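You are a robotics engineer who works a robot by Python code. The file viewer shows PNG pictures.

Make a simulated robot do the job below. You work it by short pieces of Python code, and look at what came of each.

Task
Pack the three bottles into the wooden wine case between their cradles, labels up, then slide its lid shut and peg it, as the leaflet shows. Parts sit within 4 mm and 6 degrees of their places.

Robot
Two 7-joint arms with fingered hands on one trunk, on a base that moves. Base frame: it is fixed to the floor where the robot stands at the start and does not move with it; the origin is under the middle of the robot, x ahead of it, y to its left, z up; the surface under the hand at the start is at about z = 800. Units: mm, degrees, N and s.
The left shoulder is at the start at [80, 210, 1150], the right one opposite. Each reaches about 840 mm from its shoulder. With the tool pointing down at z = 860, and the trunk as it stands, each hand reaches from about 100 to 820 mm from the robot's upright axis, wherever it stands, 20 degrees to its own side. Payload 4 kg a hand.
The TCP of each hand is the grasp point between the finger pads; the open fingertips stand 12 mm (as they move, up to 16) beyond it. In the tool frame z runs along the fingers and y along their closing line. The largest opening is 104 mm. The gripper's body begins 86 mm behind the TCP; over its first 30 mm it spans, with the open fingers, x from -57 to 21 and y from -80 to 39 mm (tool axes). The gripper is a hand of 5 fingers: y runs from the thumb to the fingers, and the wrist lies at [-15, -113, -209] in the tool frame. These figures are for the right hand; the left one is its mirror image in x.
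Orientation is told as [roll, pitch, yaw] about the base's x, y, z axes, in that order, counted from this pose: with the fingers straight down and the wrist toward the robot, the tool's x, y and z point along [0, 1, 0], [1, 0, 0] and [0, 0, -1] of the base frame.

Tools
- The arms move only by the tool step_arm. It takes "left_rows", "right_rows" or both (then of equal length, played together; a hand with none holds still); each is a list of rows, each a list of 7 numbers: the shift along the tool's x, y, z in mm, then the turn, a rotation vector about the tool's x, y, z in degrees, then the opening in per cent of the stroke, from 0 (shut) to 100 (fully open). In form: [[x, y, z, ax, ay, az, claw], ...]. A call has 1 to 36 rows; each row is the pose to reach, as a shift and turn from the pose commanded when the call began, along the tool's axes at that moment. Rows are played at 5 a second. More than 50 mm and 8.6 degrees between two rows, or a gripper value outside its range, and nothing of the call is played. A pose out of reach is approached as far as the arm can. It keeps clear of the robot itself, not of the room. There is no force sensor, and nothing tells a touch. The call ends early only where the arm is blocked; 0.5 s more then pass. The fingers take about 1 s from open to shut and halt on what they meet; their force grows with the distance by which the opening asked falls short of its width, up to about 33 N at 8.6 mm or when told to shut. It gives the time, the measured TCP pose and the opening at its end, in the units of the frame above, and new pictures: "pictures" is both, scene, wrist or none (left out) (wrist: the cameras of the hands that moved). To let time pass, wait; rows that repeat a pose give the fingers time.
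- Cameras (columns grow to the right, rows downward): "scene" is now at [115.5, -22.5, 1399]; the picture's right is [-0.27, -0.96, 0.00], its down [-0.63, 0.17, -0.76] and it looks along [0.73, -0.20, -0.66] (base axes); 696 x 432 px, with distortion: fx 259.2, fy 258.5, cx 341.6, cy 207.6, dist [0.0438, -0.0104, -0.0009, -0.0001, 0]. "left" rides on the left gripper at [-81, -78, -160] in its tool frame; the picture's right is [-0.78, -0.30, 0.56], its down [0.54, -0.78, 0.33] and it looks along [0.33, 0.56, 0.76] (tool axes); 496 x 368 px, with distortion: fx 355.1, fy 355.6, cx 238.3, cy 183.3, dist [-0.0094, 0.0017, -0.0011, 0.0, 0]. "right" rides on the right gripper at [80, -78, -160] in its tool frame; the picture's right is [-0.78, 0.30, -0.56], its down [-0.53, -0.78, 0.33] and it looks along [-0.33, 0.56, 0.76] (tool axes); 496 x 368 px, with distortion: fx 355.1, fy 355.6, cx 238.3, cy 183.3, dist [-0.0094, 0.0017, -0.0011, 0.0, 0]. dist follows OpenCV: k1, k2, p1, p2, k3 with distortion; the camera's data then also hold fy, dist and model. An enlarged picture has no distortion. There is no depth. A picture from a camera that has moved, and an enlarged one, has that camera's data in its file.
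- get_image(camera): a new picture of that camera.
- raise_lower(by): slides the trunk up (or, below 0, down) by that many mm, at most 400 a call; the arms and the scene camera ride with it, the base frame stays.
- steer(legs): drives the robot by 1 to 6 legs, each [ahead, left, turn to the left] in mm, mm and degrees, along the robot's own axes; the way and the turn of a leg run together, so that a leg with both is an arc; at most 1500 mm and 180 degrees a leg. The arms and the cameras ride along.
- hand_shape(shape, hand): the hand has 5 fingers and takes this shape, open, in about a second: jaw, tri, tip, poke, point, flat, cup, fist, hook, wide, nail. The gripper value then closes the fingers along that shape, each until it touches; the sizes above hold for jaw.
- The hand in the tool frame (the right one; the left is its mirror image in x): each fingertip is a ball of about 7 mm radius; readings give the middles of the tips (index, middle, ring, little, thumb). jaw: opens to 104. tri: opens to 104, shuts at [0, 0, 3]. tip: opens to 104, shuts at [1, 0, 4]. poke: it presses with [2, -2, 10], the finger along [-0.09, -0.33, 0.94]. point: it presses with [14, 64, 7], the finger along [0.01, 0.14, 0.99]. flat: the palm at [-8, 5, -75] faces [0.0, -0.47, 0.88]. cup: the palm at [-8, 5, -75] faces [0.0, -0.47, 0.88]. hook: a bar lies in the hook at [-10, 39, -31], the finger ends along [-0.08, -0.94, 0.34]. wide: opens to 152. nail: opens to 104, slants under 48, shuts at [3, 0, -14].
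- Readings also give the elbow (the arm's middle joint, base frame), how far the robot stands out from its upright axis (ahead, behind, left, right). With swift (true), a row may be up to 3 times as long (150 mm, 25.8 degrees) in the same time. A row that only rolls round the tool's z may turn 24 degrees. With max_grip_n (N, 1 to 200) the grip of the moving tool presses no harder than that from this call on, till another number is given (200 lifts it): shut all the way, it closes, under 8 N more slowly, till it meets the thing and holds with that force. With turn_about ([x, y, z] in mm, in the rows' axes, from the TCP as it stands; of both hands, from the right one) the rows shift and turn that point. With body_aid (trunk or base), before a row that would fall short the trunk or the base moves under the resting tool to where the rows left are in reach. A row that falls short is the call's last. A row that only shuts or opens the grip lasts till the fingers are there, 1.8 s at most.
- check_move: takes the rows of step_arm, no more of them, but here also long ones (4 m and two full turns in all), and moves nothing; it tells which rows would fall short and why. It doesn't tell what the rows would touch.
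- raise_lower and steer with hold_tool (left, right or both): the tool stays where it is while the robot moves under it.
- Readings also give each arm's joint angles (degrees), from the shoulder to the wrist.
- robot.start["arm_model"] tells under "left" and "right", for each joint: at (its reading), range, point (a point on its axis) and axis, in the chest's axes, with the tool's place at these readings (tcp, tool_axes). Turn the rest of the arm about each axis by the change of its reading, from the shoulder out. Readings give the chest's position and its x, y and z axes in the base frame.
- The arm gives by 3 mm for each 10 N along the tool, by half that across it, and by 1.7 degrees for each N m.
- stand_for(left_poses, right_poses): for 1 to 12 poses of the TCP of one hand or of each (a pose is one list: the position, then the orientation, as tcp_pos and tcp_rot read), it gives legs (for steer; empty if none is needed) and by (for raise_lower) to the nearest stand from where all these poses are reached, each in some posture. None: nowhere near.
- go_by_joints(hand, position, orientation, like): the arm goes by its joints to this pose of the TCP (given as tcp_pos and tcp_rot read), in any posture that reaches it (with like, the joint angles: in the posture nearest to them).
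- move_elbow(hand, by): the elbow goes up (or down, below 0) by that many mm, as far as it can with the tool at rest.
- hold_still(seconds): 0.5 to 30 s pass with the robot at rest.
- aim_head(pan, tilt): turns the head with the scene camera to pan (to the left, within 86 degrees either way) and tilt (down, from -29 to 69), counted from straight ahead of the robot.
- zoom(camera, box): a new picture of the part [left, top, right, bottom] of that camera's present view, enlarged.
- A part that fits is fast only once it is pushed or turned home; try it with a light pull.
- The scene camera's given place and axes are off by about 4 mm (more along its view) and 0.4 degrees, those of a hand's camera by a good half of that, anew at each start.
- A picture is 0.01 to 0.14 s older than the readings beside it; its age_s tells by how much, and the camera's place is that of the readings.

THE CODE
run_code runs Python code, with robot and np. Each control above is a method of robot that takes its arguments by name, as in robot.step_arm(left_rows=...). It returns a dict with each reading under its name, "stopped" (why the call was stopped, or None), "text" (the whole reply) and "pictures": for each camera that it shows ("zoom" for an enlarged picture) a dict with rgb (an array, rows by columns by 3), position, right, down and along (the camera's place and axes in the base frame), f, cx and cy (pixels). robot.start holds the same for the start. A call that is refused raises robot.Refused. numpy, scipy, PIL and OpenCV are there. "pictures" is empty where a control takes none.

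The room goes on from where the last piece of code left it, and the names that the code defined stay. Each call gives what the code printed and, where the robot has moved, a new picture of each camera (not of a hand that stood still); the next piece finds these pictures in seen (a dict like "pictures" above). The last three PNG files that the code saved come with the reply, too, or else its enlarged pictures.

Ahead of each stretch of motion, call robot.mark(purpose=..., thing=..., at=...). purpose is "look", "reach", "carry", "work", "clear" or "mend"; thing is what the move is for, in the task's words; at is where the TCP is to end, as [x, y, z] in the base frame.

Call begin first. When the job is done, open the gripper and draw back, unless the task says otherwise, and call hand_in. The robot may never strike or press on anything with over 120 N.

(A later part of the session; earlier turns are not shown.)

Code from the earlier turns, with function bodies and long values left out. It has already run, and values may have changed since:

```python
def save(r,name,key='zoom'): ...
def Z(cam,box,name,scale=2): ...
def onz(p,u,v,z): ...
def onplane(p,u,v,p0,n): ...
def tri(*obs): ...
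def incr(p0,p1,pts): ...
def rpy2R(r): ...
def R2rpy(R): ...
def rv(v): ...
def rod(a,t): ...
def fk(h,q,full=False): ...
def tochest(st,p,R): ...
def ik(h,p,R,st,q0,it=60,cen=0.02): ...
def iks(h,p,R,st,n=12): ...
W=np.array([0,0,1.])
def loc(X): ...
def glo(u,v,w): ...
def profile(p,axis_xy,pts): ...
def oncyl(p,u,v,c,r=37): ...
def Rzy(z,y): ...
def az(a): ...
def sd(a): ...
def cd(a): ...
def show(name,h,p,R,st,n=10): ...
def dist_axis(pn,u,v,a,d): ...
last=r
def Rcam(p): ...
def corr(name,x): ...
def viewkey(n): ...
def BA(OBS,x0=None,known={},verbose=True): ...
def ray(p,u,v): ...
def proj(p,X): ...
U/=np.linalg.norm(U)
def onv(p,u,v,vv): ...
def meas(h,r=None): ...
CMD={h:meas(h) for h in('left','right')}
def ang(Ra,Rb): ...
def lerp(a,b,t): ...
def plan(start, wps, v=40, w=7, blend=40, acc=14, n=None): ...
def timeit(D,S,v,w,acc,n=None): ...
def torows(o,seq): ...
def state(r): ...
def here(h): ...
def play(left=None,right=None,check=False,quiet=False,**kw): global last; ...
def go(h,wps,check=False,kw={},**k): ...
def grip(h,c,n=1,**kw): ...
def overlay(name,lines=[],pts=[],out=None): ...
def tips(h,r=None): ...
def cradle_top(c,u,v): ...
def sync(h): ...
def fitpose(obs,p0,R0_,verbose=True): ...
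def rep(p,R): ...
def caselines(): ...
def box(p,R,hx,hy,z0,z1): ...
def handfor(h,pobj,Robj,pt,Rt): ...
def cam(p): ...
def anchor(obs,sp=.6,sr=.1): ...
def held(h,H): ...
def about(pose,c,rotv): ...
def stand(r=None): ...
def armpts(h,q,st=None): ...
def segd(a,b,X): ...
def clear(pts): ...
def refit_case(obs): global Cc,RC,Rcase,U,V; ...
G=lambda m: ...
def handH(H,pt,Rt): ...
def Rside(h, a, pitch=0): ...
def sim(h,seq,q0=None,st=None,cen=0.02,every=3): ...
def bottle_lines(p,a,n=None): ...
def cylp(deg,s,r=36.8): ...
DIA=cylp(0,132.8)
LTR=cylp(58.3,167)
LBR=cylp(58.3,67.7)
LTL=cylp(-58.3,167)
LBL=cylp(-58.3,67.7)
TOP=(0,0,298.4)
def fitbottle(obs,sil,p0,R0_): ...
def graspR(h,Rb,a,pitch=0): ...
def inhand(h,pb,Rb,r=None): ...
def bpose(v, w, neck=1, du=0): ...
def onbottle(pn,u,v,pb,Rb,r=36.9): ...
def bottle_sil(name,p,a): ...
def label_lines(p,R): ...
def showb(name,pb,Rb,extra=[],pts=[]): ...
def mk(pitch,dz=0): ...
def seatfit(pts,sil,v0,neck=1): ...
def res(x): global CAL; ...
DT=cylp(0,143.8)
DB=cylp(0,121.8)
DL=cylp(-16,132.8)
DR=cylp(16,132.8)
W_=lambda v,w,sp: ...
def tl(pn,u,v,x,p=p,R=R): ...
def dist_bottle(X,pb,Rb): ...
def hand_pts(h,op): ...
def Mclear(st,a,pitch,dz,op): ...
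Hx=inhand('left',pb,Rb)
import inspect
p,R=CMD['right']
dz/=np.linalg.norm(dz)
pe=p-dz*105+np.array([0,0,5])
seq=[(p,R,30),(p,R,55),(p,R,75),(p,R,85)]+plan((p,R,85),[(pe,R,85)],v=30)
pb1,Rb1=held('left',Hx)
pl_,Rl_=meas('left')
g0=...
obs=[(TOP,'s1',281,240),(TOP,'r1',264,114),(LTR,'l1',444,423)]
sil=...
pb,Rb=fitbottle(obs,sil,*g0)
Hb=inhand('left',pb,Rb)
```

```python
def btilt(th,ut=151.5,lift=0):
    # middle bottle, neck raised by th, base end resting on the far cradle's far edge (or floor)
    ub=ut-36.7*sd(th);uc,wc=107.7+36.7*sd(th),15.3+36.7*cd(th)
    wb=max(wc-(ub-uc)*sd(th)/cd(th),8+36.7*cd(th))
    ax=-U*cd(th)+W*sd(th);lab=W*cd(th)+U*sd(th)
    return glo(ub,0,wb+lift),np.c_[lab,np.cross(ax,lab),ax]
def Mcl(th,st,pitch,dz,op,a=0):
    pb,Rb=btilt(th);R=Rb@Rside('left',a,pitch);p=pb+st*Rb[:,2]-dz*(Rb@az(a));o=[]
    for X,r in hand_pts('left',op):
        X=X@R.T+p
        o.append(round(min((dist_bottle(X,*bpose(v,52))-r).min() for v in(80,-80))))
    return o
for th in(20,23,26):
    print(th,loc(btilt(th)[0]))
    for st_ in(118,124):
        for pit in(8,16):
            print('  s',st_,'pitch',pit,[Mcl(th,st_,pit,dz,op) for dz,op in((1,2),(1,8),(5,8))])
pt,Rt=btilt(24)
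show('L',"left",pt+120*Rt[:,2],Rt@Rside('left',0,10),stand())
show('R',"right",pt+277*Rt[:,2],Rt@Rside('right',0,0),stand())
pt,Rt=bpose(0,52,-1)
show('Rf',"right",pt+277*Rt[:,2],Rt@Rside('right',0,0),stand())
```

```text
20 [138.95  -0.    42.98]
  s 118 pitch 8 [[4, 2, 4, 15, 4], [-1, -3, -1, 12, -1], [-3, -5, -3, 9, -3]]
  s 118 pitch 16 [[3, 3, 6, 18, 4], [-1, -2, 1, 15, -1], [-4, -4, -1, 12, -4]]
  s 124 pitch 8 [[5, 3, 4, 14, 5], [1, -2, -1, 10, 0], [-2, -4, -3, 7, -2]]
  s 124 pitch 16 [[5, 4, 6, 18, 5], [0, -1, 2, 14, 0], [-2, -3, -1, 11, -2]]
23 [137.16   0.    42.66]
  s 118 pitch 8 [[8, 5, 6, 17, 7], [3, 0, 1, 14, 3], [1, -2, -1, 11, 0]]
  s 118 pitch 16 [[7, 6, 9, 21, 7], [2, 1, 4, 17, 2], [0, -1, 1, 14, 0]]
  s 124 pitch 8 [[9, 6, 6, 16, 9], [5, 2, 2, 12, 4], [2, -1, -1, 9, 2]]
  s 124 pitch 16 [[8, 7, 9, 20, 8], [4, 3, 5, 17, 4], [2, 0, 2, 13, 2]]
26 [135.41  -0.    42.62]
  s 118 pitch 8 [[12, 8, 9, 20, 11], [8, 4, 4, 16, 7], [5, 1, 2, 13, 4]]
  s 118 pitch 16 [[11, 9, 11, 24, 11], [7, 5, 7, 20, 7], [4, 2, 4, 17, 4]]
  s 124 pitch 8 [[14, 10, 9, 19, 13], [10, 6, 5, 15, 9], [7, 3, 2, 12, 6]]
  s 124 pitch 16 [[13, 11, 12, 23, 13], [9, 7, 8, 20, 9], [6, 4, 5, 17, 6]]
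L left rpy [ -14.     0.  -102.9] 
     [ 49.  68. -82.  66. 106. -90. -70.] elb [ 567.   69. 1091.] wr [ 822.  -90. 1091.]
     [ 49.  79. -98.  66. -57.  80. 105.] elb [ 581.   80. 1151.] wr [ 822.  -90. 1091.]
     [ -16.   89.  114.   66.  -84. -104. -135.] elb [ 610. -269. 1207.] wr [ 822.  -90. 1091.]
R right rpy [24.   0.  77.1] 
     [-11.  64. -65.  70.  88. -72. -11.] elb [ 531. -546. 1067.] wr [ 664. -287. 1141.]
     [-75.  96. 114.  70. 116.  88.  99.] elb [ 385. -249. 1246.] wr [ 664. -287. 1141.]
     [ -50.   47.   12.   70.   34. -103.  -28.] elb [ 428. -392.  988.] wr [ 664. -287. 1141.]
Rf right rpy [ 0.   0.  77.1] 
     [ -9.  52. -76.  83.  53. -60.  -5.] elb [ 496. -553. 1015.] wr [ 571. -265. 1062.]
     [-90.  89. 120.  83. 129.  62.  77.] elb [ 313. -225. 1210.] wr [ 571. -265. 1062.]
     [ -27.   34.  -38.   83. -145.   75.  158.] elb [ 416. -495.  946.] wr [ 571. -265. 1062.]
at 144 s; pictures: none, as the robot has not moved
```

```python
NK=np.array([660,-352,1200.])
aL=70;ax=W*cd(4)+az(aL)*sd(4);lab=az(aL)*cd(4)-W*sd(4);Rup=np.c_[lab,np.cross(ax,lab),ax];pup=NK-268*ax
pL,RL=handH(Hb,pup,Rup);print(pL,R2rpy(RL),loc(pup))
sl=plan(here('left'),[(pL,RL,0)],v=30,w=5,acc=8)
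qL=sim('left',sl)
RH=Rside('right',297,12);pre=NK+az(297)*55+W*6
sr=plan(here('right'),[(pre,RH,70)],n=len(sl))
q=sim('right',sr);sim('right',plan((pre,RH,70),[(NK,RH,70)]),q0=q)
play(left=sl,right=sr,check=True);
# later square regrip
Rv=np.c_[az(aL),az(aL+90),W];pv=NK-268*W
R2=Rv@Rside('left',0,10);p2=pv+120*W;print(p2,R2rpy(R2))
sim('left',plan((pL,RL,100),[(p2,R2,100)]),q0=qL)
```

```text
[ 650.92 -375.38 1008.32] [-49.04   0.59 -15.54] [  -9.26 -196.7   132.15]
0 [ 65.   1. -55. 114.  72. -76.  29.] e0 elb [ 339. -105.  904.] clr 113
3 [ 57.   7. -53. 118.  63. -74.  34.] e0 elb [362. -82. 905.] clr 125
6 [ 50.  17. -56. 121.  50. -75.  42.] e0 elb [404. -52. 914.] clr 130
9 [ 47.  23. -60. 122.  44. -75.  48.] e0 elb [433. -36. 924.] clr 121
0 [   8.   68.  -10.   55.   99. -105.   24.] e0 elb [ 518. -621. 1077.] clr 377
3 [ 16.  66. -23.  64. 108. -95.  27.] e0 elb [ 495. -655. 1064.] clr 407
6 [ 21.  60. -30.  76. 108. -86.  32.] e0 elb [ 469. -670. 1042.] clr 417
9 [ 24.  59. -33.  81. 108. -83.  34.] e0 elb [ 458. -677. 1034.] clr 421
0 [ 24.  58. -34.  82. 108. -81.  35.] e0 elb [ 456. -676. 1032.] clr 419
3 [ 23.  55. -37.  90. 104. -76.  40.] e0 elb [ 452. -667. 1020.] clr 400
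10 rows; every row is in reach
left fingertips at the last pose, as now bent (base frame): [[686.0, -391.0, 1009.0], [694.0, -382.0, 995.0], [698.0, -368.0, 985.0], [696.0, -349.0, 982.0], [617.0, -367.0, 1005.0]]
right fingertips at the last pose, as now bent (base frame): [[730.0, -374.0, 1209.0], [731.0, -377.0, 1192.0], [735.0, -383.0, 1178.0], [741.0, -401.0, 1166.0], [639.0, -423.0, 1203.0]]
[ 660. -352. 1052.] [-80.   0. -20.]
0 [ 49.  22. -60. 122.  46. -75.  47.] e0 elb [429. -36. 923.] clr 123
3 [ 56.  16. -56. 117.  66. -71.  36.] e0 elb [393. -51. 913.] clr 125
6 [ 57.  12. -51. 112.  78. -70.  29.] e0 elb [379. -66. 908.] clr 114
at 144 s; pictures: scene
```

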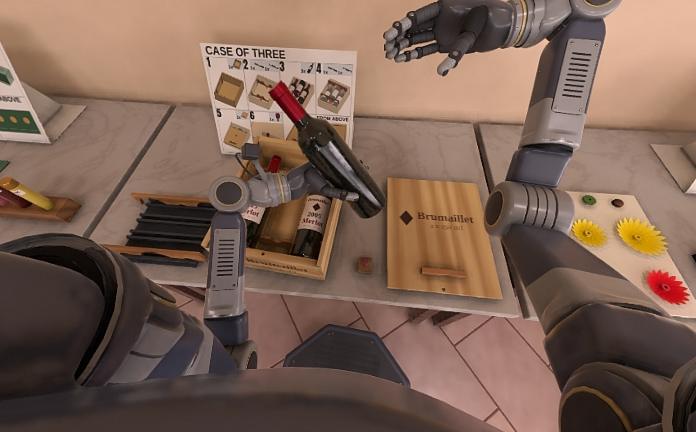

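```python
robot.mark(purpose='mend',thing='third bottle',at=pL.tolist())
play(left=sl,right=sr);
Z('left',[0,0,496,368],'l1');Z('scene',[290,30,450,230],'s1');Z('right',[100,100,360,360],'r1')
pb1,Rb1=held('left',Hb)
for n in['s1','l1','r1']: showb(n,pb1,Rb1)
```

```text
!! ["left joints allow a turn about the tool's z of: [210.0, -110.0]", "right joints allow a turn about the tool's z of: [100.0, -90.0]"]
left p [ 649.5 -376.6 1005.2] loc [ -11.69 -204.47  204.7 ] rpy [-49.3, 0.8, -15.7] w 52.8 | err [-1.42 -1.22 -3.12] [-0.19, 0.28, -0.16] 
   q [52.0, 26.0, -66.7, 122.5, 45.1, -72.3, 50.4] elb [434.8, -18.4, 932.6]
right p [ 686.  -400.3 1203.8] loc [  29.18 -219.42  403.3 ] rpy [78.0, 0.0, 26.7] w 73.3 | err [ 1.03  0.71 -2.2 ] [-0.0, -0.0, -0.3] 
   q [5.6, 53.5, -3.3, 81.1, 88.6, -98.3, 36.5] elb [478.4, -591.2, 1010.9]
t 147.5 stopped None chest [233.0, -299.3, 1204.1]
at 148 s; pictures: scene, right, left, s1.png, l1.png, r1.png
```

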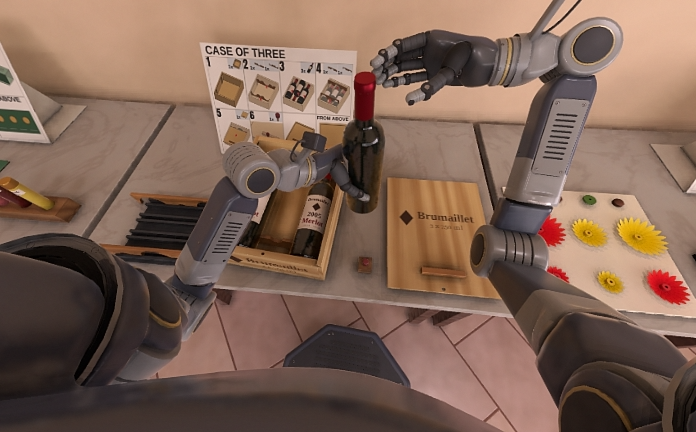

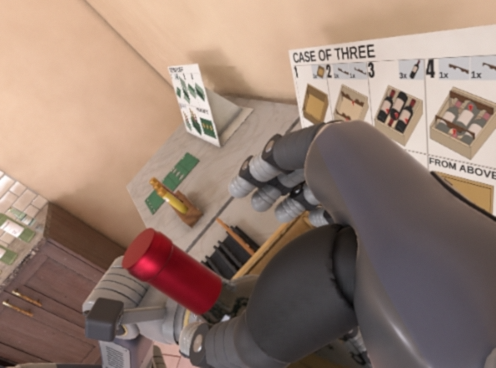

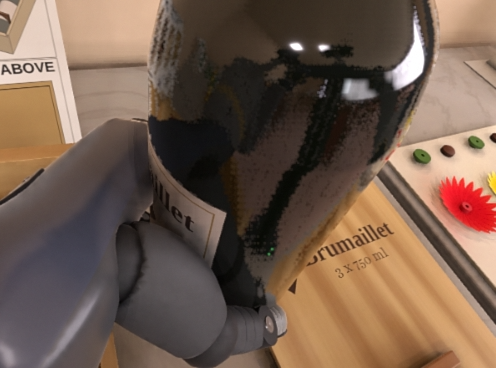

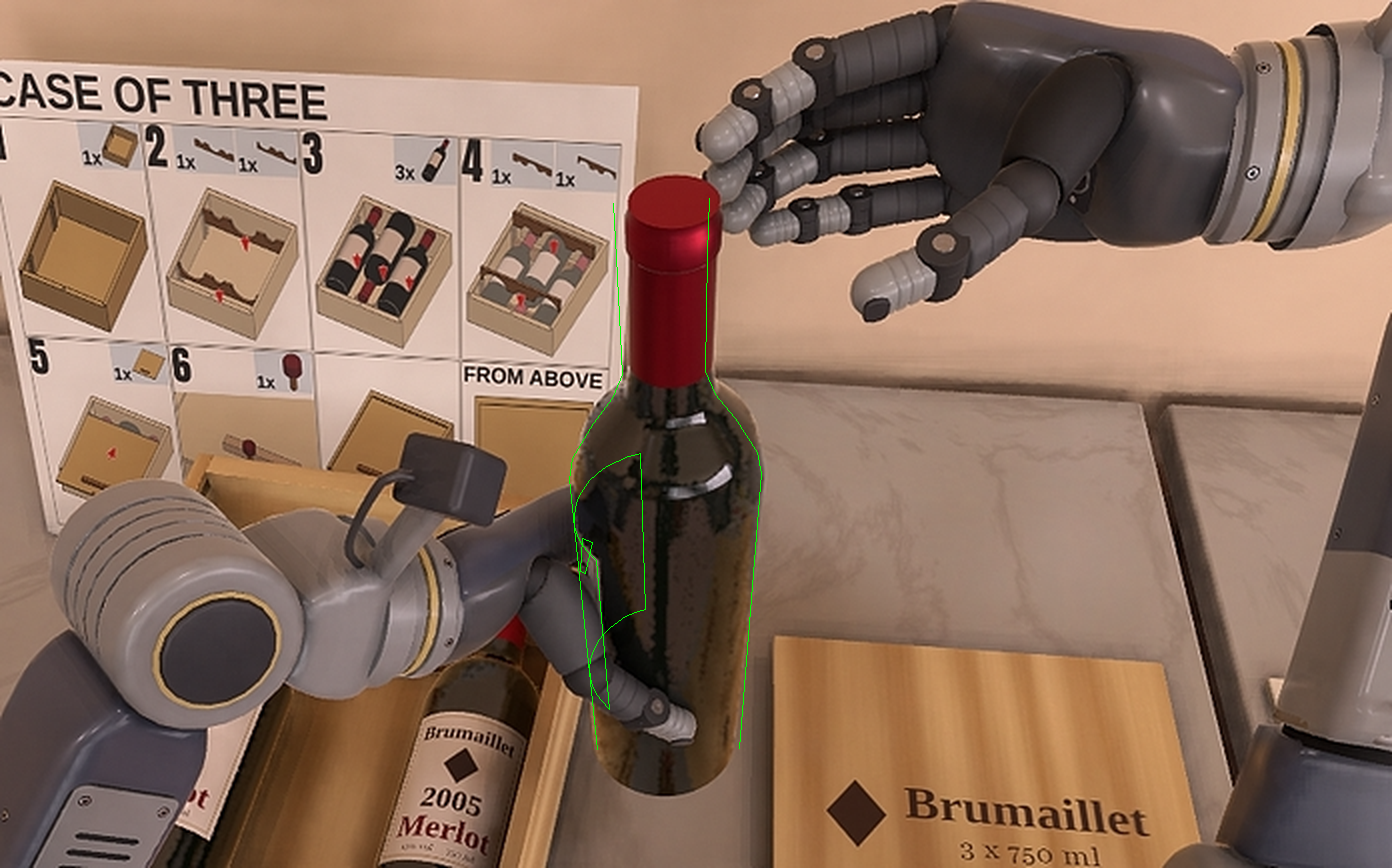

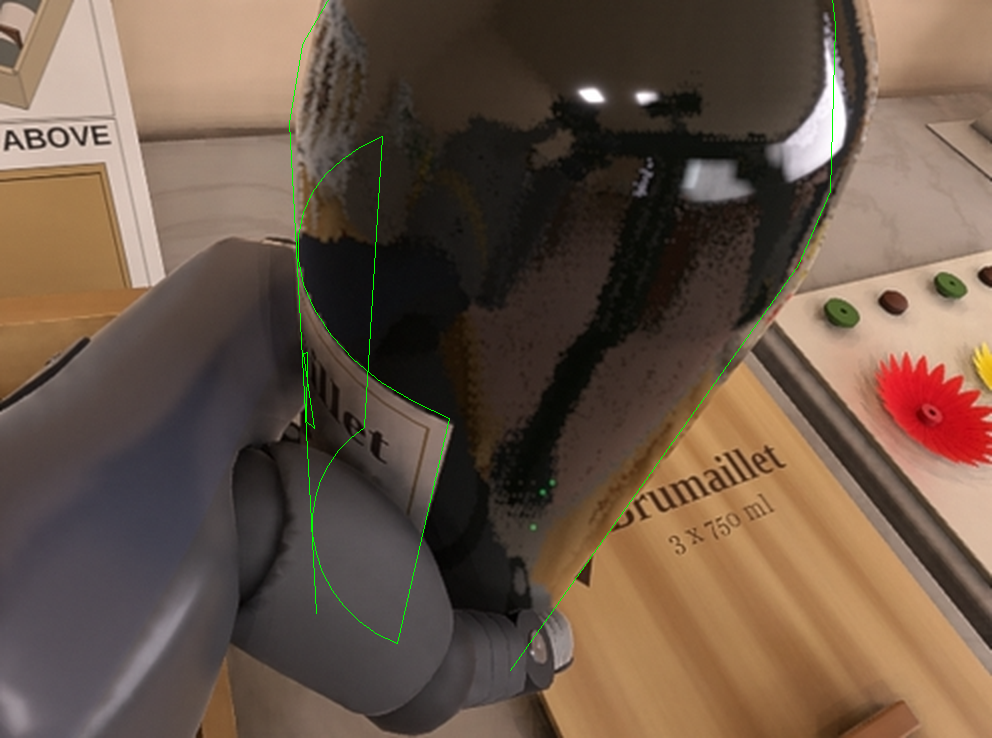

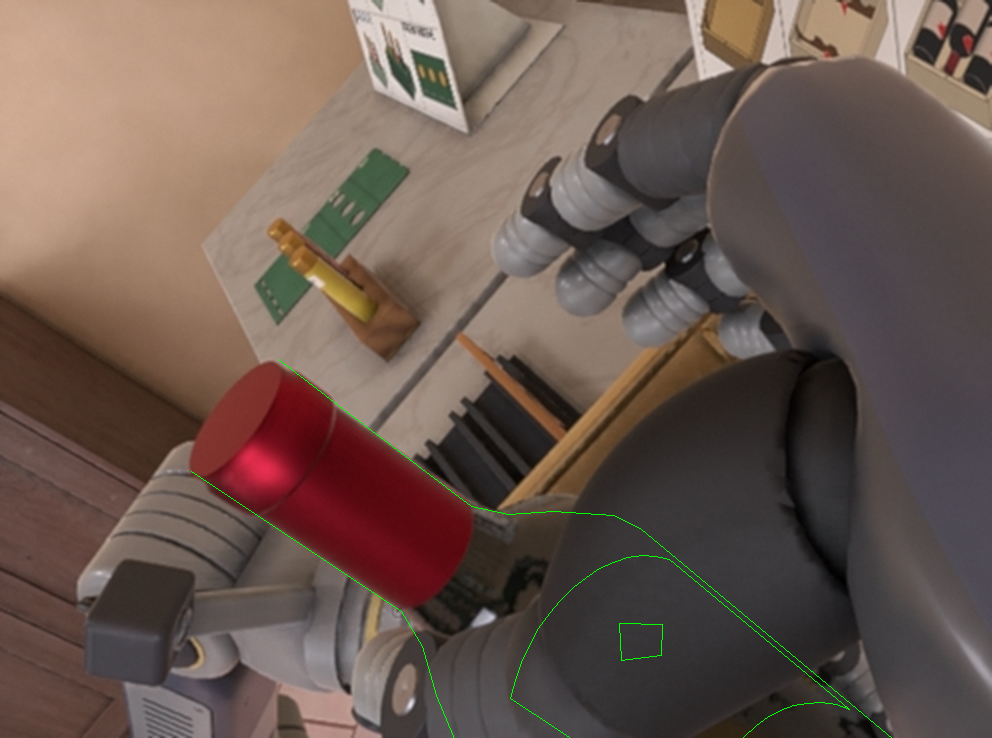

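```python
obs=[(TOP,'s1',674,202),(TOP,'r1',237,418),(LTR,'l1',453,426)]
sil=[(36.8,'s1',596,760),(36.8,'s1',738,745),(36.8,'s1',753,600),(14.6,'s1',630,280),(14.6,'s1',631,365),(14.6,'s1',718,280),(14.6,'s1',714,365),
(36.8,'l1',758,345),(36.8,'l1',600,550),(14.6,'r1',270,520),(14.6,'r1',400,604),(14.6,'r1',345,410),(14.6,'r1',468,503)]
pb,Rb=fitbottle(obs,sil,pb1,Rb1);print(pb,Rb);Hb=inhand('left',pb,Rb)
nk=pb+268*Rb[:,2];print(nk)
pr,Rr=meas('right');err=pr-CMD['right'][0]
pg=nk+az(297)*1.5-err
robot.mark(purpose='mend',thing='third bottle',at=pg.tolist())
seq=plan(here('right'),[(pg,RH,60)],v=25)
seq+=[(pg,RH,35),(pg,RH,0),(pg,RH,0),(pg,RH,0),(pg,RH,0)]
play(right=seq,max_grip_n=200);print(last['right_fingertips'])
Z('scene',[290,30,450,230],'s1');Z('right',[150,150,410,360],'r1');
```

```text
res [0, 0, 8, 1, 1, -7, 0, 1, 0, -2, -1, 1, 1, 2, -3, -2, -5, -1, 1]
[ 648.97 -369.67  927.92] [[ 0.37 -0.93  0.04]
 [ 0.93  0.37  0.05]
 [-0.06  0.02  1.  ]]
axis crosses x=0 at [  0.    -0.33 -15.55] s= 87.6 axis [-0.718, 0.011, -0.696] label angle -8.6
[ 659.79 -355.99 1195.35]
!! ["right joints allow a turn about the tool's z of: [110.0, -100.0]"]
left p [ 649.3 -376.7 1005.2] loc [ -11.87 -204.61  204.7 ] rpy [-49.4, 1.1, -15.7] w 52.7 | err [-1.62 -1.32 -3.12] [-0.21, 0.59, -0.16] 
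   q [51.9, 26.1, -66.6, 122.4, 45.2, -72.3, 50.6] elb [438.3, -19.0, 930.9]
right p [ 661.1 -358.4 1194.3] loc [  -4.45 -184.14  393.8 ] rpy [78.0, -0.2, 26.7] w 22.3 | err [ 1.66 -0.37 -3.25] [0.09, -0.18, -0.3] 
   q [1.9, 47.9, -4.9, 90.5, 86.1, -94.3, 40.5] elb [465.3, -574.9, 989.7]
t 150.7 stopped None chest [232.9, -299.2, 1204.1]
[[5.8, 18.5, 3.0], [-11.0, 19.1, 3.9], [-28.3, 16.6, 0.0], [-42.9, 17.3, -12.1], [0.4, -17.6, 2.6]]
at 151 s; pictures: scene, right, s1.png, r1.png
```

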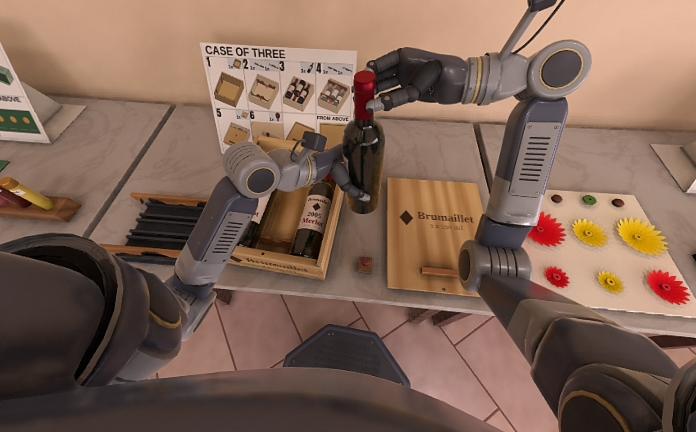

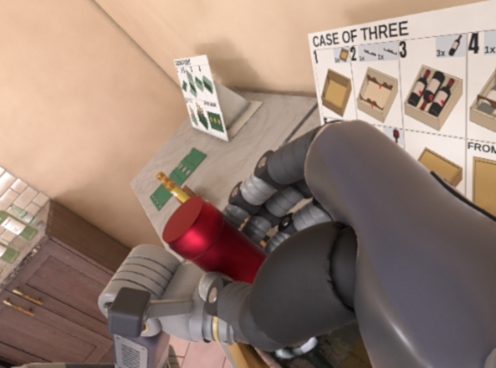

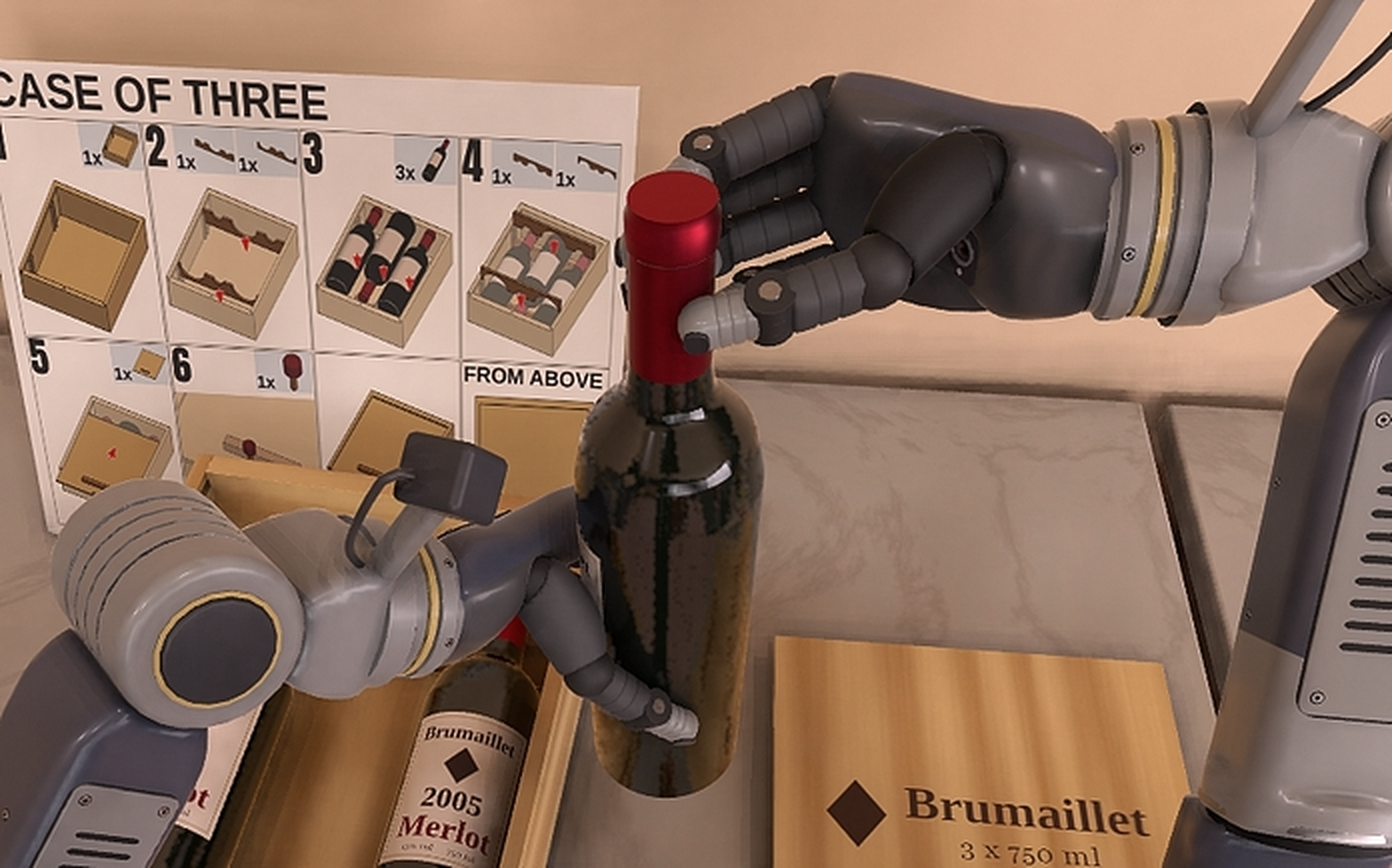

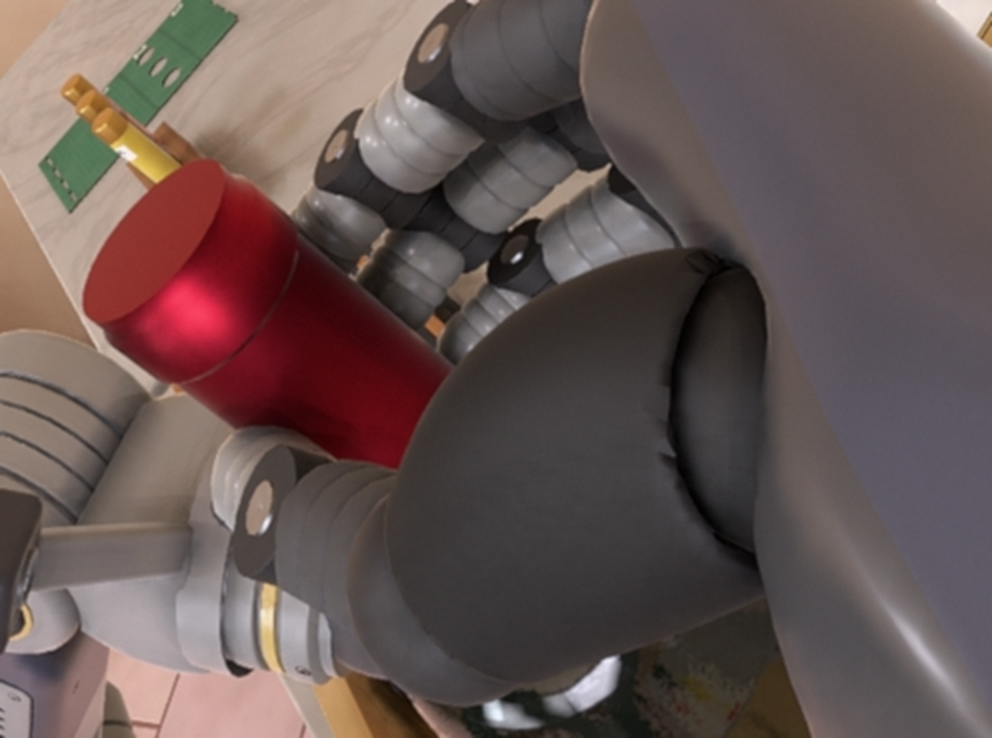

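```python
obs=[(TOP,'s1',673,198),(TOP,'r1',157,240)]
sil=[(36.8,'s1',596,760),(36.8,'s1',738,745),(36.8,'s1',753,600),(14.4,'s1',628,275),(14.4,'s1',631,365),(14.4,'s1',717,268),(14.4,'s1',714,365),
(14.4,'r1',185,390),(14.4,'r1',232,425),(14.4,'r1',305,240),(14.4,'r1',450,365)]
pb2,Rb2=fitbottle(obs,sil,pb,Rb);print(pb2)
def tiprep(h,pb,Rb):
    for t in tips(h):
        X=Rb.T@(t-pb);print('tip ang',round(np.degrees(np.arctan2(X[1],X[0])),1),'r',round(np.hypot(*X[:2]),1),'s',round(X[2],1))
inhand('right',pb2,Rb2);tiprep('right',pb2,Rb2)
showb('r1',pb2,Rb2,[[pb2+Rb2@cylp(a,298.4,14.6) for a in range(0,361,10)]],tips('right'));showb('s1',pb2,Rb2,[],tips('right'))
```

```text
res [0, -7, 1, 0, 2, 1, 1, 0, -1, 0, 2, -1, -1, -1, 1]
[ 652.45 -370.12  929.75]
axis crosses x=0 at [0.   2.39 1.4 ] s= 264.8 axis [0.982, 0.062, -0.178] label angle -131.5
tip ang -32.2 r 16.0 s 271.2
tip ang -39.9 r 17.4 s 254.6
tip ang -63.6 r 17.1 s 238.2
tip ang -91.9 r 27.2 s 226.0
tip ang 134.8 r 20.0 s 263.8
at 151 s; pictures: r1.png, s1.png
```

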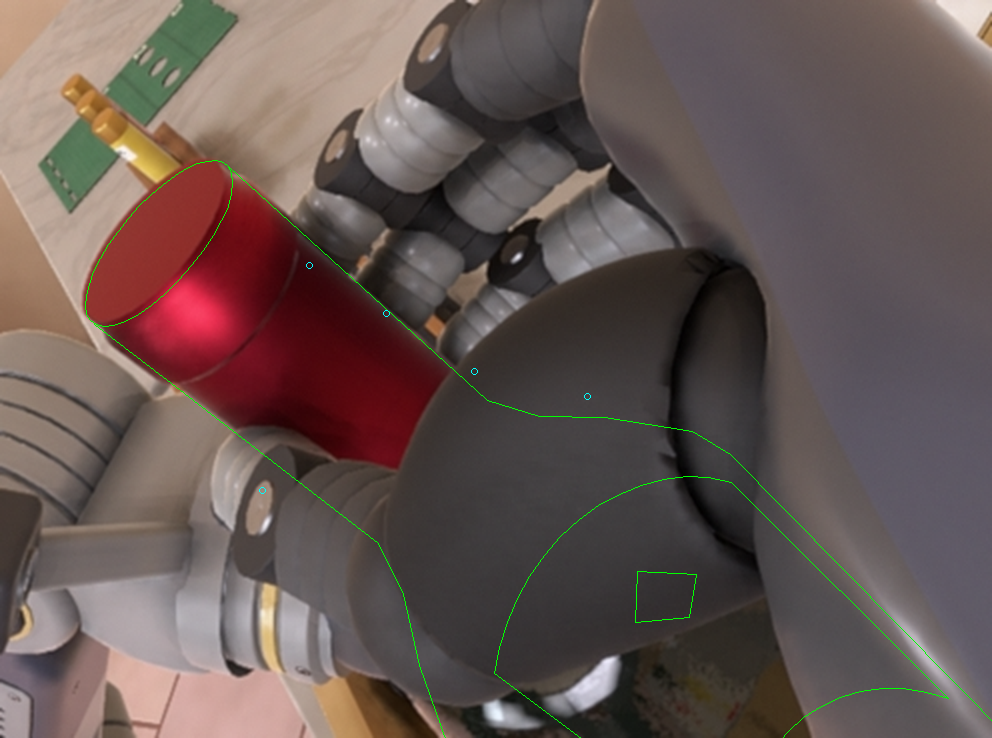

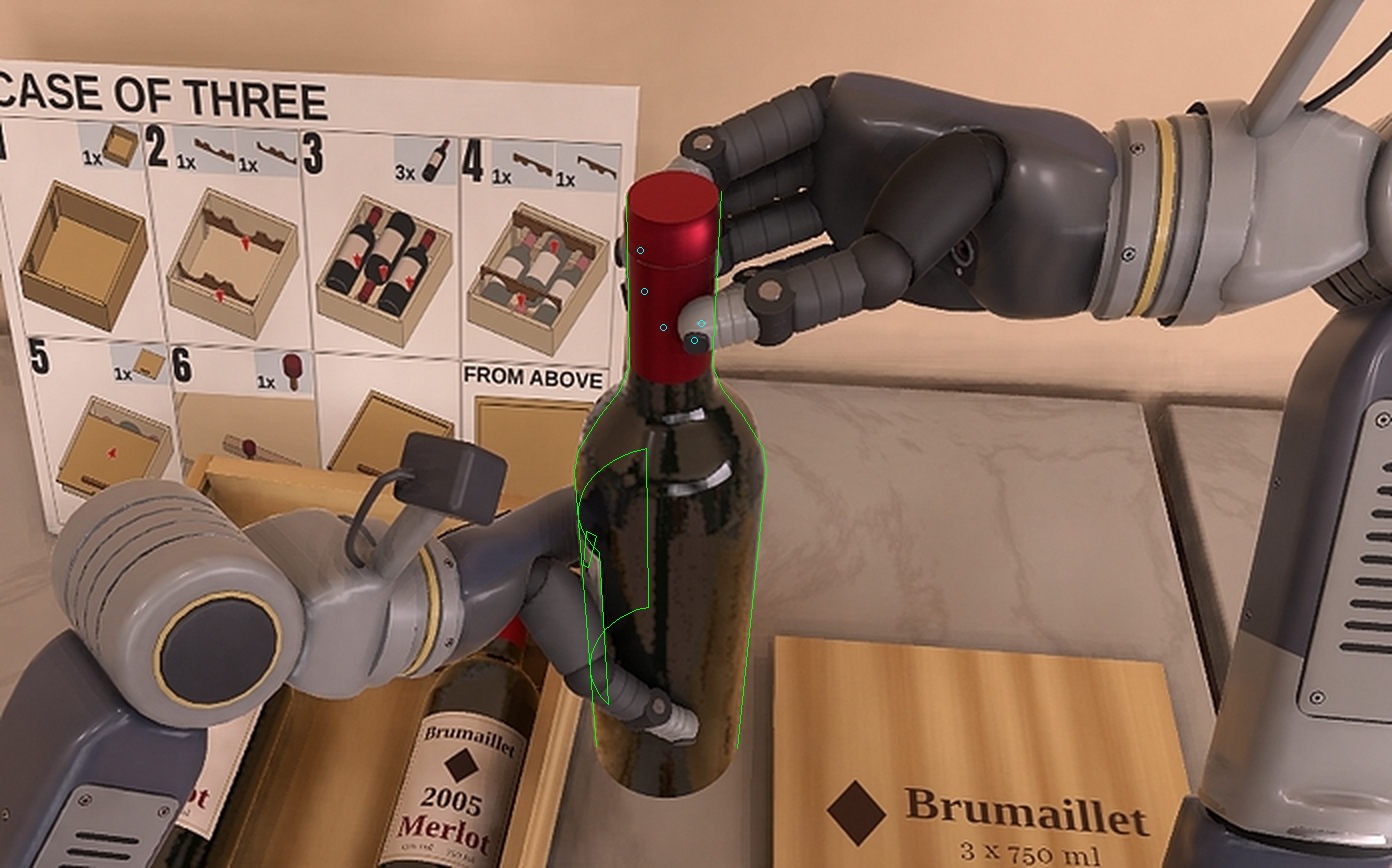

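```python
aL=68
R2=Rside('left',aL,8);p2=np.array([658.,-360,1049])
robot.mark(purpose='mend',thing='third bottle',at=p2.tolist())
p,R=CMD['left']
seq=[(p,R,45),(p,R,60),(p,R,80),(p,R,95)]+plan((p,R,100),[(p2+az(aL)*4,R2,100)],v=30,w=6.5)
play(left=seq);print(last['right_fingertips'])
Z('left',[0,0,496,368],'l1');Z('scene',[290,30,450,230],'s1');Z('right',[150,150,410,360],'r1');
```

```text
!! ["left joints allow a turn about the tool's z of: [170.0, -180.0]"]
left p [ 660.4 -354.9 1048.5] loc [  -5.91 -180.88  248.  ] rpy [-82.2, 0.3, -22.2] w 101.1 | err [ 0.9   1.39 -0.5 ] [-0.07, 0.35, -0.2] 
   q [62.7, 14.8, -59.3, 109.7, 84.1, -67.1, 27.8] elb [377.0, -46.1, 910.9]
right p [ 660.2 -357.7 1193.4] loc [  -5.48 -183.66  392.9 ] rpy [78.0, -0.1, 26.7] w 19.8 | err [ 0.76  0.33 -4.15] [0.05, -0.09, -0.3] 
   q [1.9, 47.6, -5.0, 90.6, 86.1, -94.3, 40.3] elb [462.6, -575.2, 988.0]
t 154.5 stopped None chest [232.4, -299.6, 1204.5]
[[6.5, 17.4, 3.3], [-10.4, 18.3, 4.5], [-27.9, 16.4, -0.1], [-43.0, 14.4, -13.2], [-1.3, -19.3, 3.2]]
at 155 s; pictures: scene, left, l1.png, s1.png, r1.png
```

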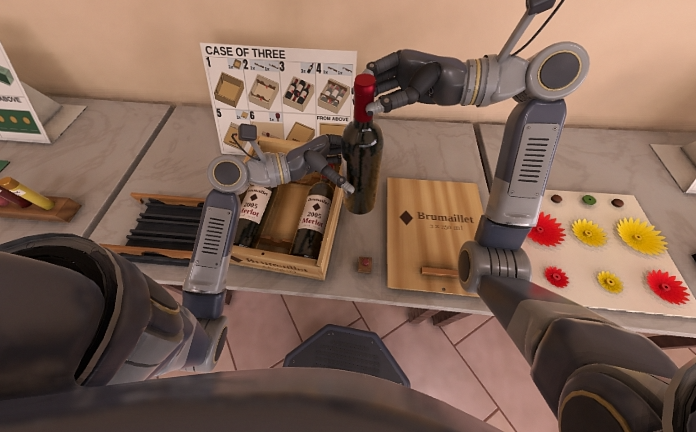

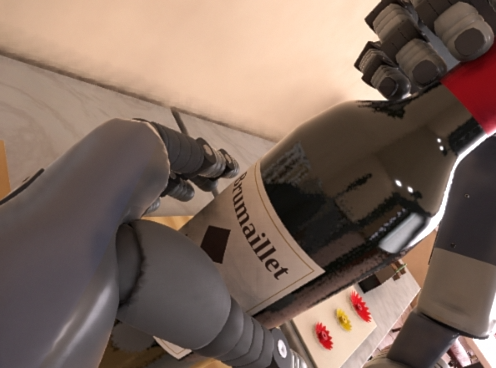

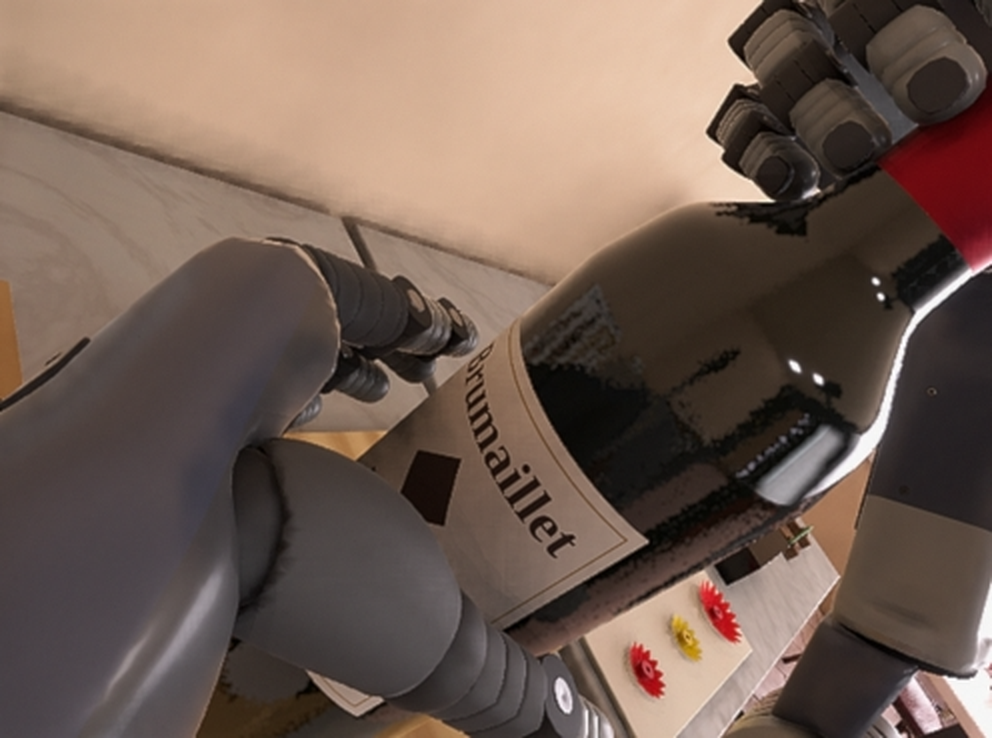

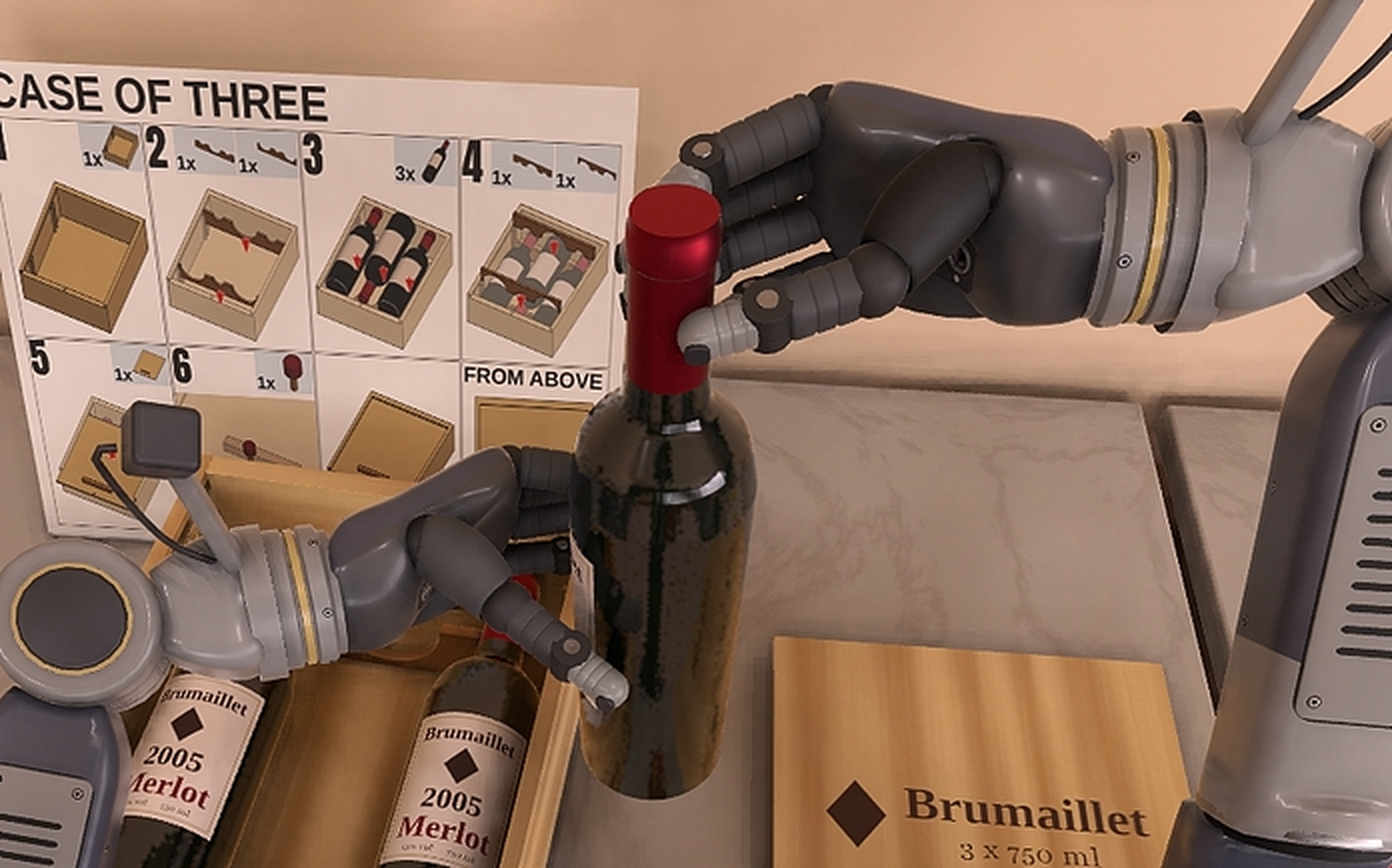

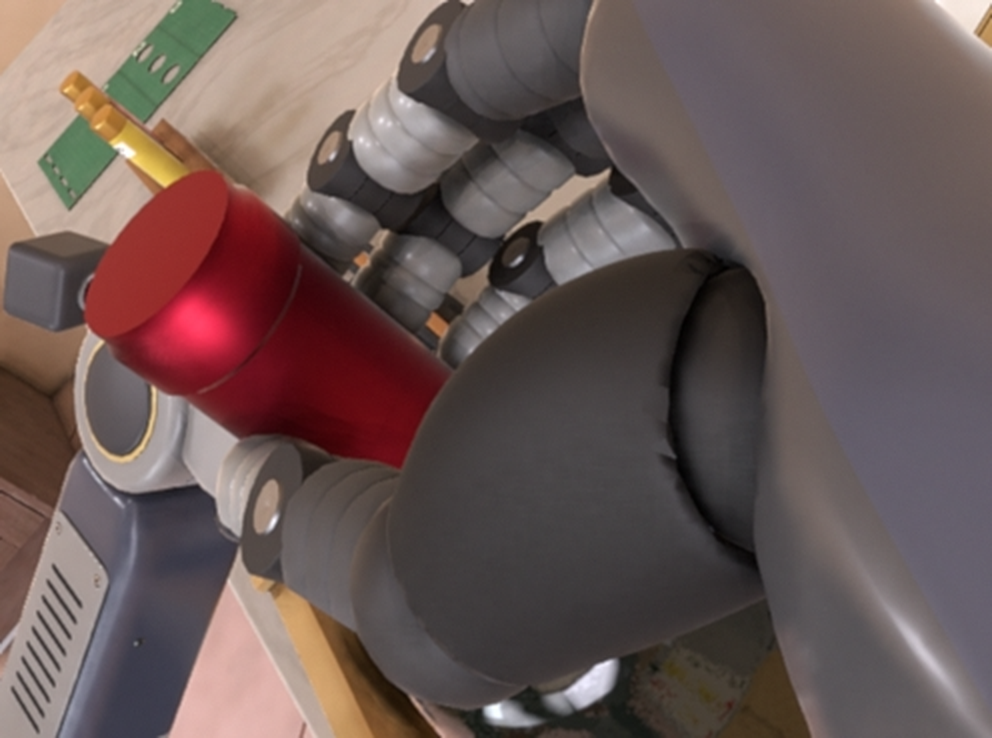

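```python
obs=[(TOP,'s1',675,210),(TOP,'r1',158,253),(LTR,'l1',649,542),(LBR,'l1',358,718),(DT,'l1',460,458),(DR,'l1',443,526),(DL,'l1',418,450),(DB,'l1',401,490)]
sil=[(36.8,'s1',582,755),(36.8,'s1',724,745),(36.8,'s1',743,600),(36.8,'s1',571,530),(14.4,'s1',629,275),(14.4,'s1',626,365),(14.4,'s1',715,272),(14.4,'s1',710,375),
(36.8,'l1',400,423),(36.8,'l1',500,335),(36.8,'l1',600,626),(36.8,'l1',700,572),
(14.4,'r1',195,402),(14.4,'r1',238,436),(14.4,'r1',308,252),(14.4,'r1',450,368)]
pb,Rb=fitbottle(obs,sil,pb2,Rb2);print(pb,Rb)
Hx=inhand('left',pb,Rb);tiprep('left',pb,Rb)
showb('l1',pb,Rb,[],tips('left'))
```

```text
res [-2, 0, 10, 3, -4, -5, 1, 0, 2, 1, 6, -2, 4, -2, 1, 19, 0, 2, 2, 0, -3, 0, 0, 3, 2, 1, 1, 3, -1, -1, -2, 2]
[ 652.96 -362.52  924.38] [[ 0.33 -0.94  0.03]
 [ 0.94  0.33  0.03]
 [-0.04  0.02  1.  ]]
axis crosses x=0 at [ 0.   -1.42  5.23] s= 123.5 axis [-0.985, 0.016, -0.173] label angle 2.9
tip ang -92.0 r 57.8 s 130.7
tip ang -89.7 r 60.5 s 114.0
tip ang -84.2 r 61.9 s 97.8
tip ang -65.4 r 63.1 s 87.5
tip ang 84.2 r 57.6 s 123.8
at 155 s; pictures: l1.png
```

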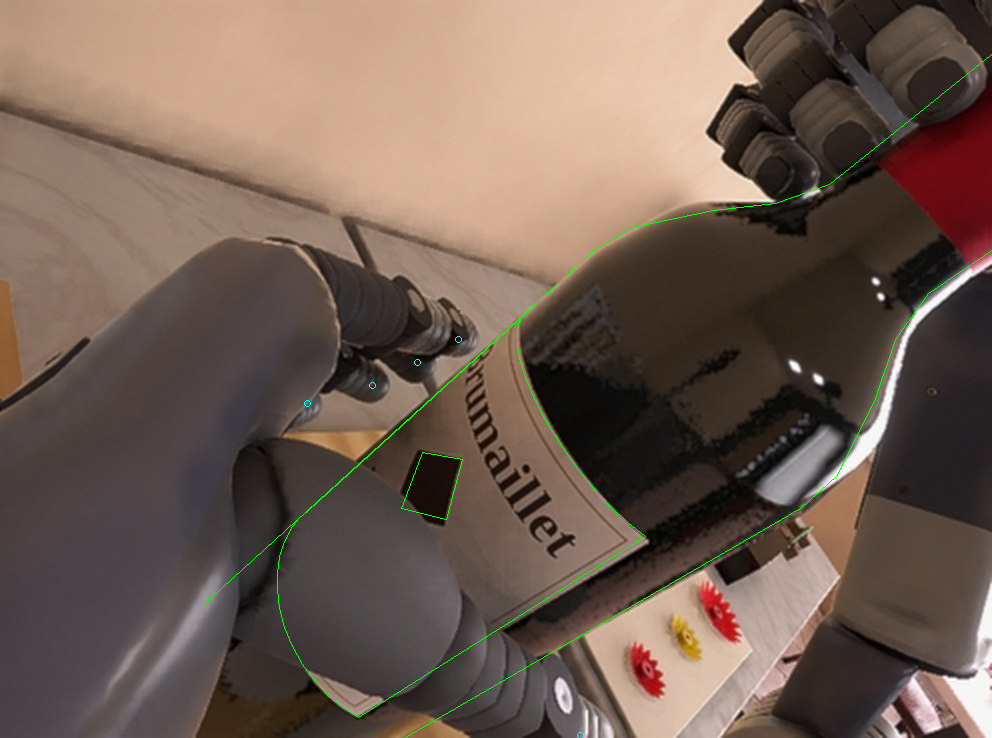

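```python
p,R=CMD['left'];p3=p+R@np.array([5.5,-1.4,7.2]);R3=rv([0,0,2.5])@R
robot.mark(purpose='mend',thing='third bottle',at=p3.tolist())
seq=[lerp((p,R,100),(p3,R3,90),.6),(p3,R3,85),(p3,R3,72),(p3,R3,40),(p3,R3,0),(p3,R3,0),(p3,R3,0)]
play(left=seq,max_grip_n=200);print(last['left_fingertips'],last['right_fingertips'])
Z('left',[0,0,496,368],'l1');Z('scene',[290,30,450,230],'s1');
showb('l1',pb,Rb,[],tips('left'));showb('s1',pb,Rb,[],tips('left'));inhand('left',pb,Rb);tiprep('left',pb,Rb)
```

```text
!! ["left joints allow a turn about the tool's z of: [180.0, -180.0]"]
left p [ 656.8 -361.2 1040.3] loc [  -8.02 -187.83  239.8 ] rpy [-81.9, 0.0, -19.8] w 59.1 | err [ 0.98  0.47 -2.25] [0.09, -0.03, -0.3] 
   q [64.3, 9.6, -60.3, 111.7, 79.1, -67.0, 27.0] elb [363.5, -68.4, 903.7]
right p [ 660.2 -357.8 1193.4] loc [  -5.46 -183.76  392.9 ] rpy [78.1, 0.0, 26.9] w 19.9 | err [ 0.76  0.23 -4.15] [0.09, 0.05, -0.1] 
   q [1.9, 47.7, -5.0, 90.3, 86.2, -94.4, 40.2] elb [464.9, -573.5, 988.0]
t 157.0 stopped None chest [232.3, -299.6, 1204.5]
[[-6.5, 40.7, 4.6], [10.7, 41.4, 3.4], [28.1, 43.5, -0.2], [42.6, 38.7, -12.5], [-0.4, -38.6, 4.0]] [[6.5, 17.4, 3.3], [-9.6, 17.6, 4.0], [-27.9, 16.4, -0.1], [-43.0, 14.4, -13.2], [-1.3, -19.3, 3.2]]
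axis crosses x=0 at [ 0.   -0.55 -1.77] s= 116.3 axis [-0.984, 0.023, -0.177] label angle 0.5
tip ang -100.7 r 41.8 s 122.5
tip ang -94.8 r 42.3 s 105.8
tip ang -86.1 r 44.8 s 89.3
tip ang -66.2 r 44.0 s 77.1
tip ang 98.1 r 38.5 s 114.8
at 157 s; pictures: scene, left, l1.png, s1.png
```

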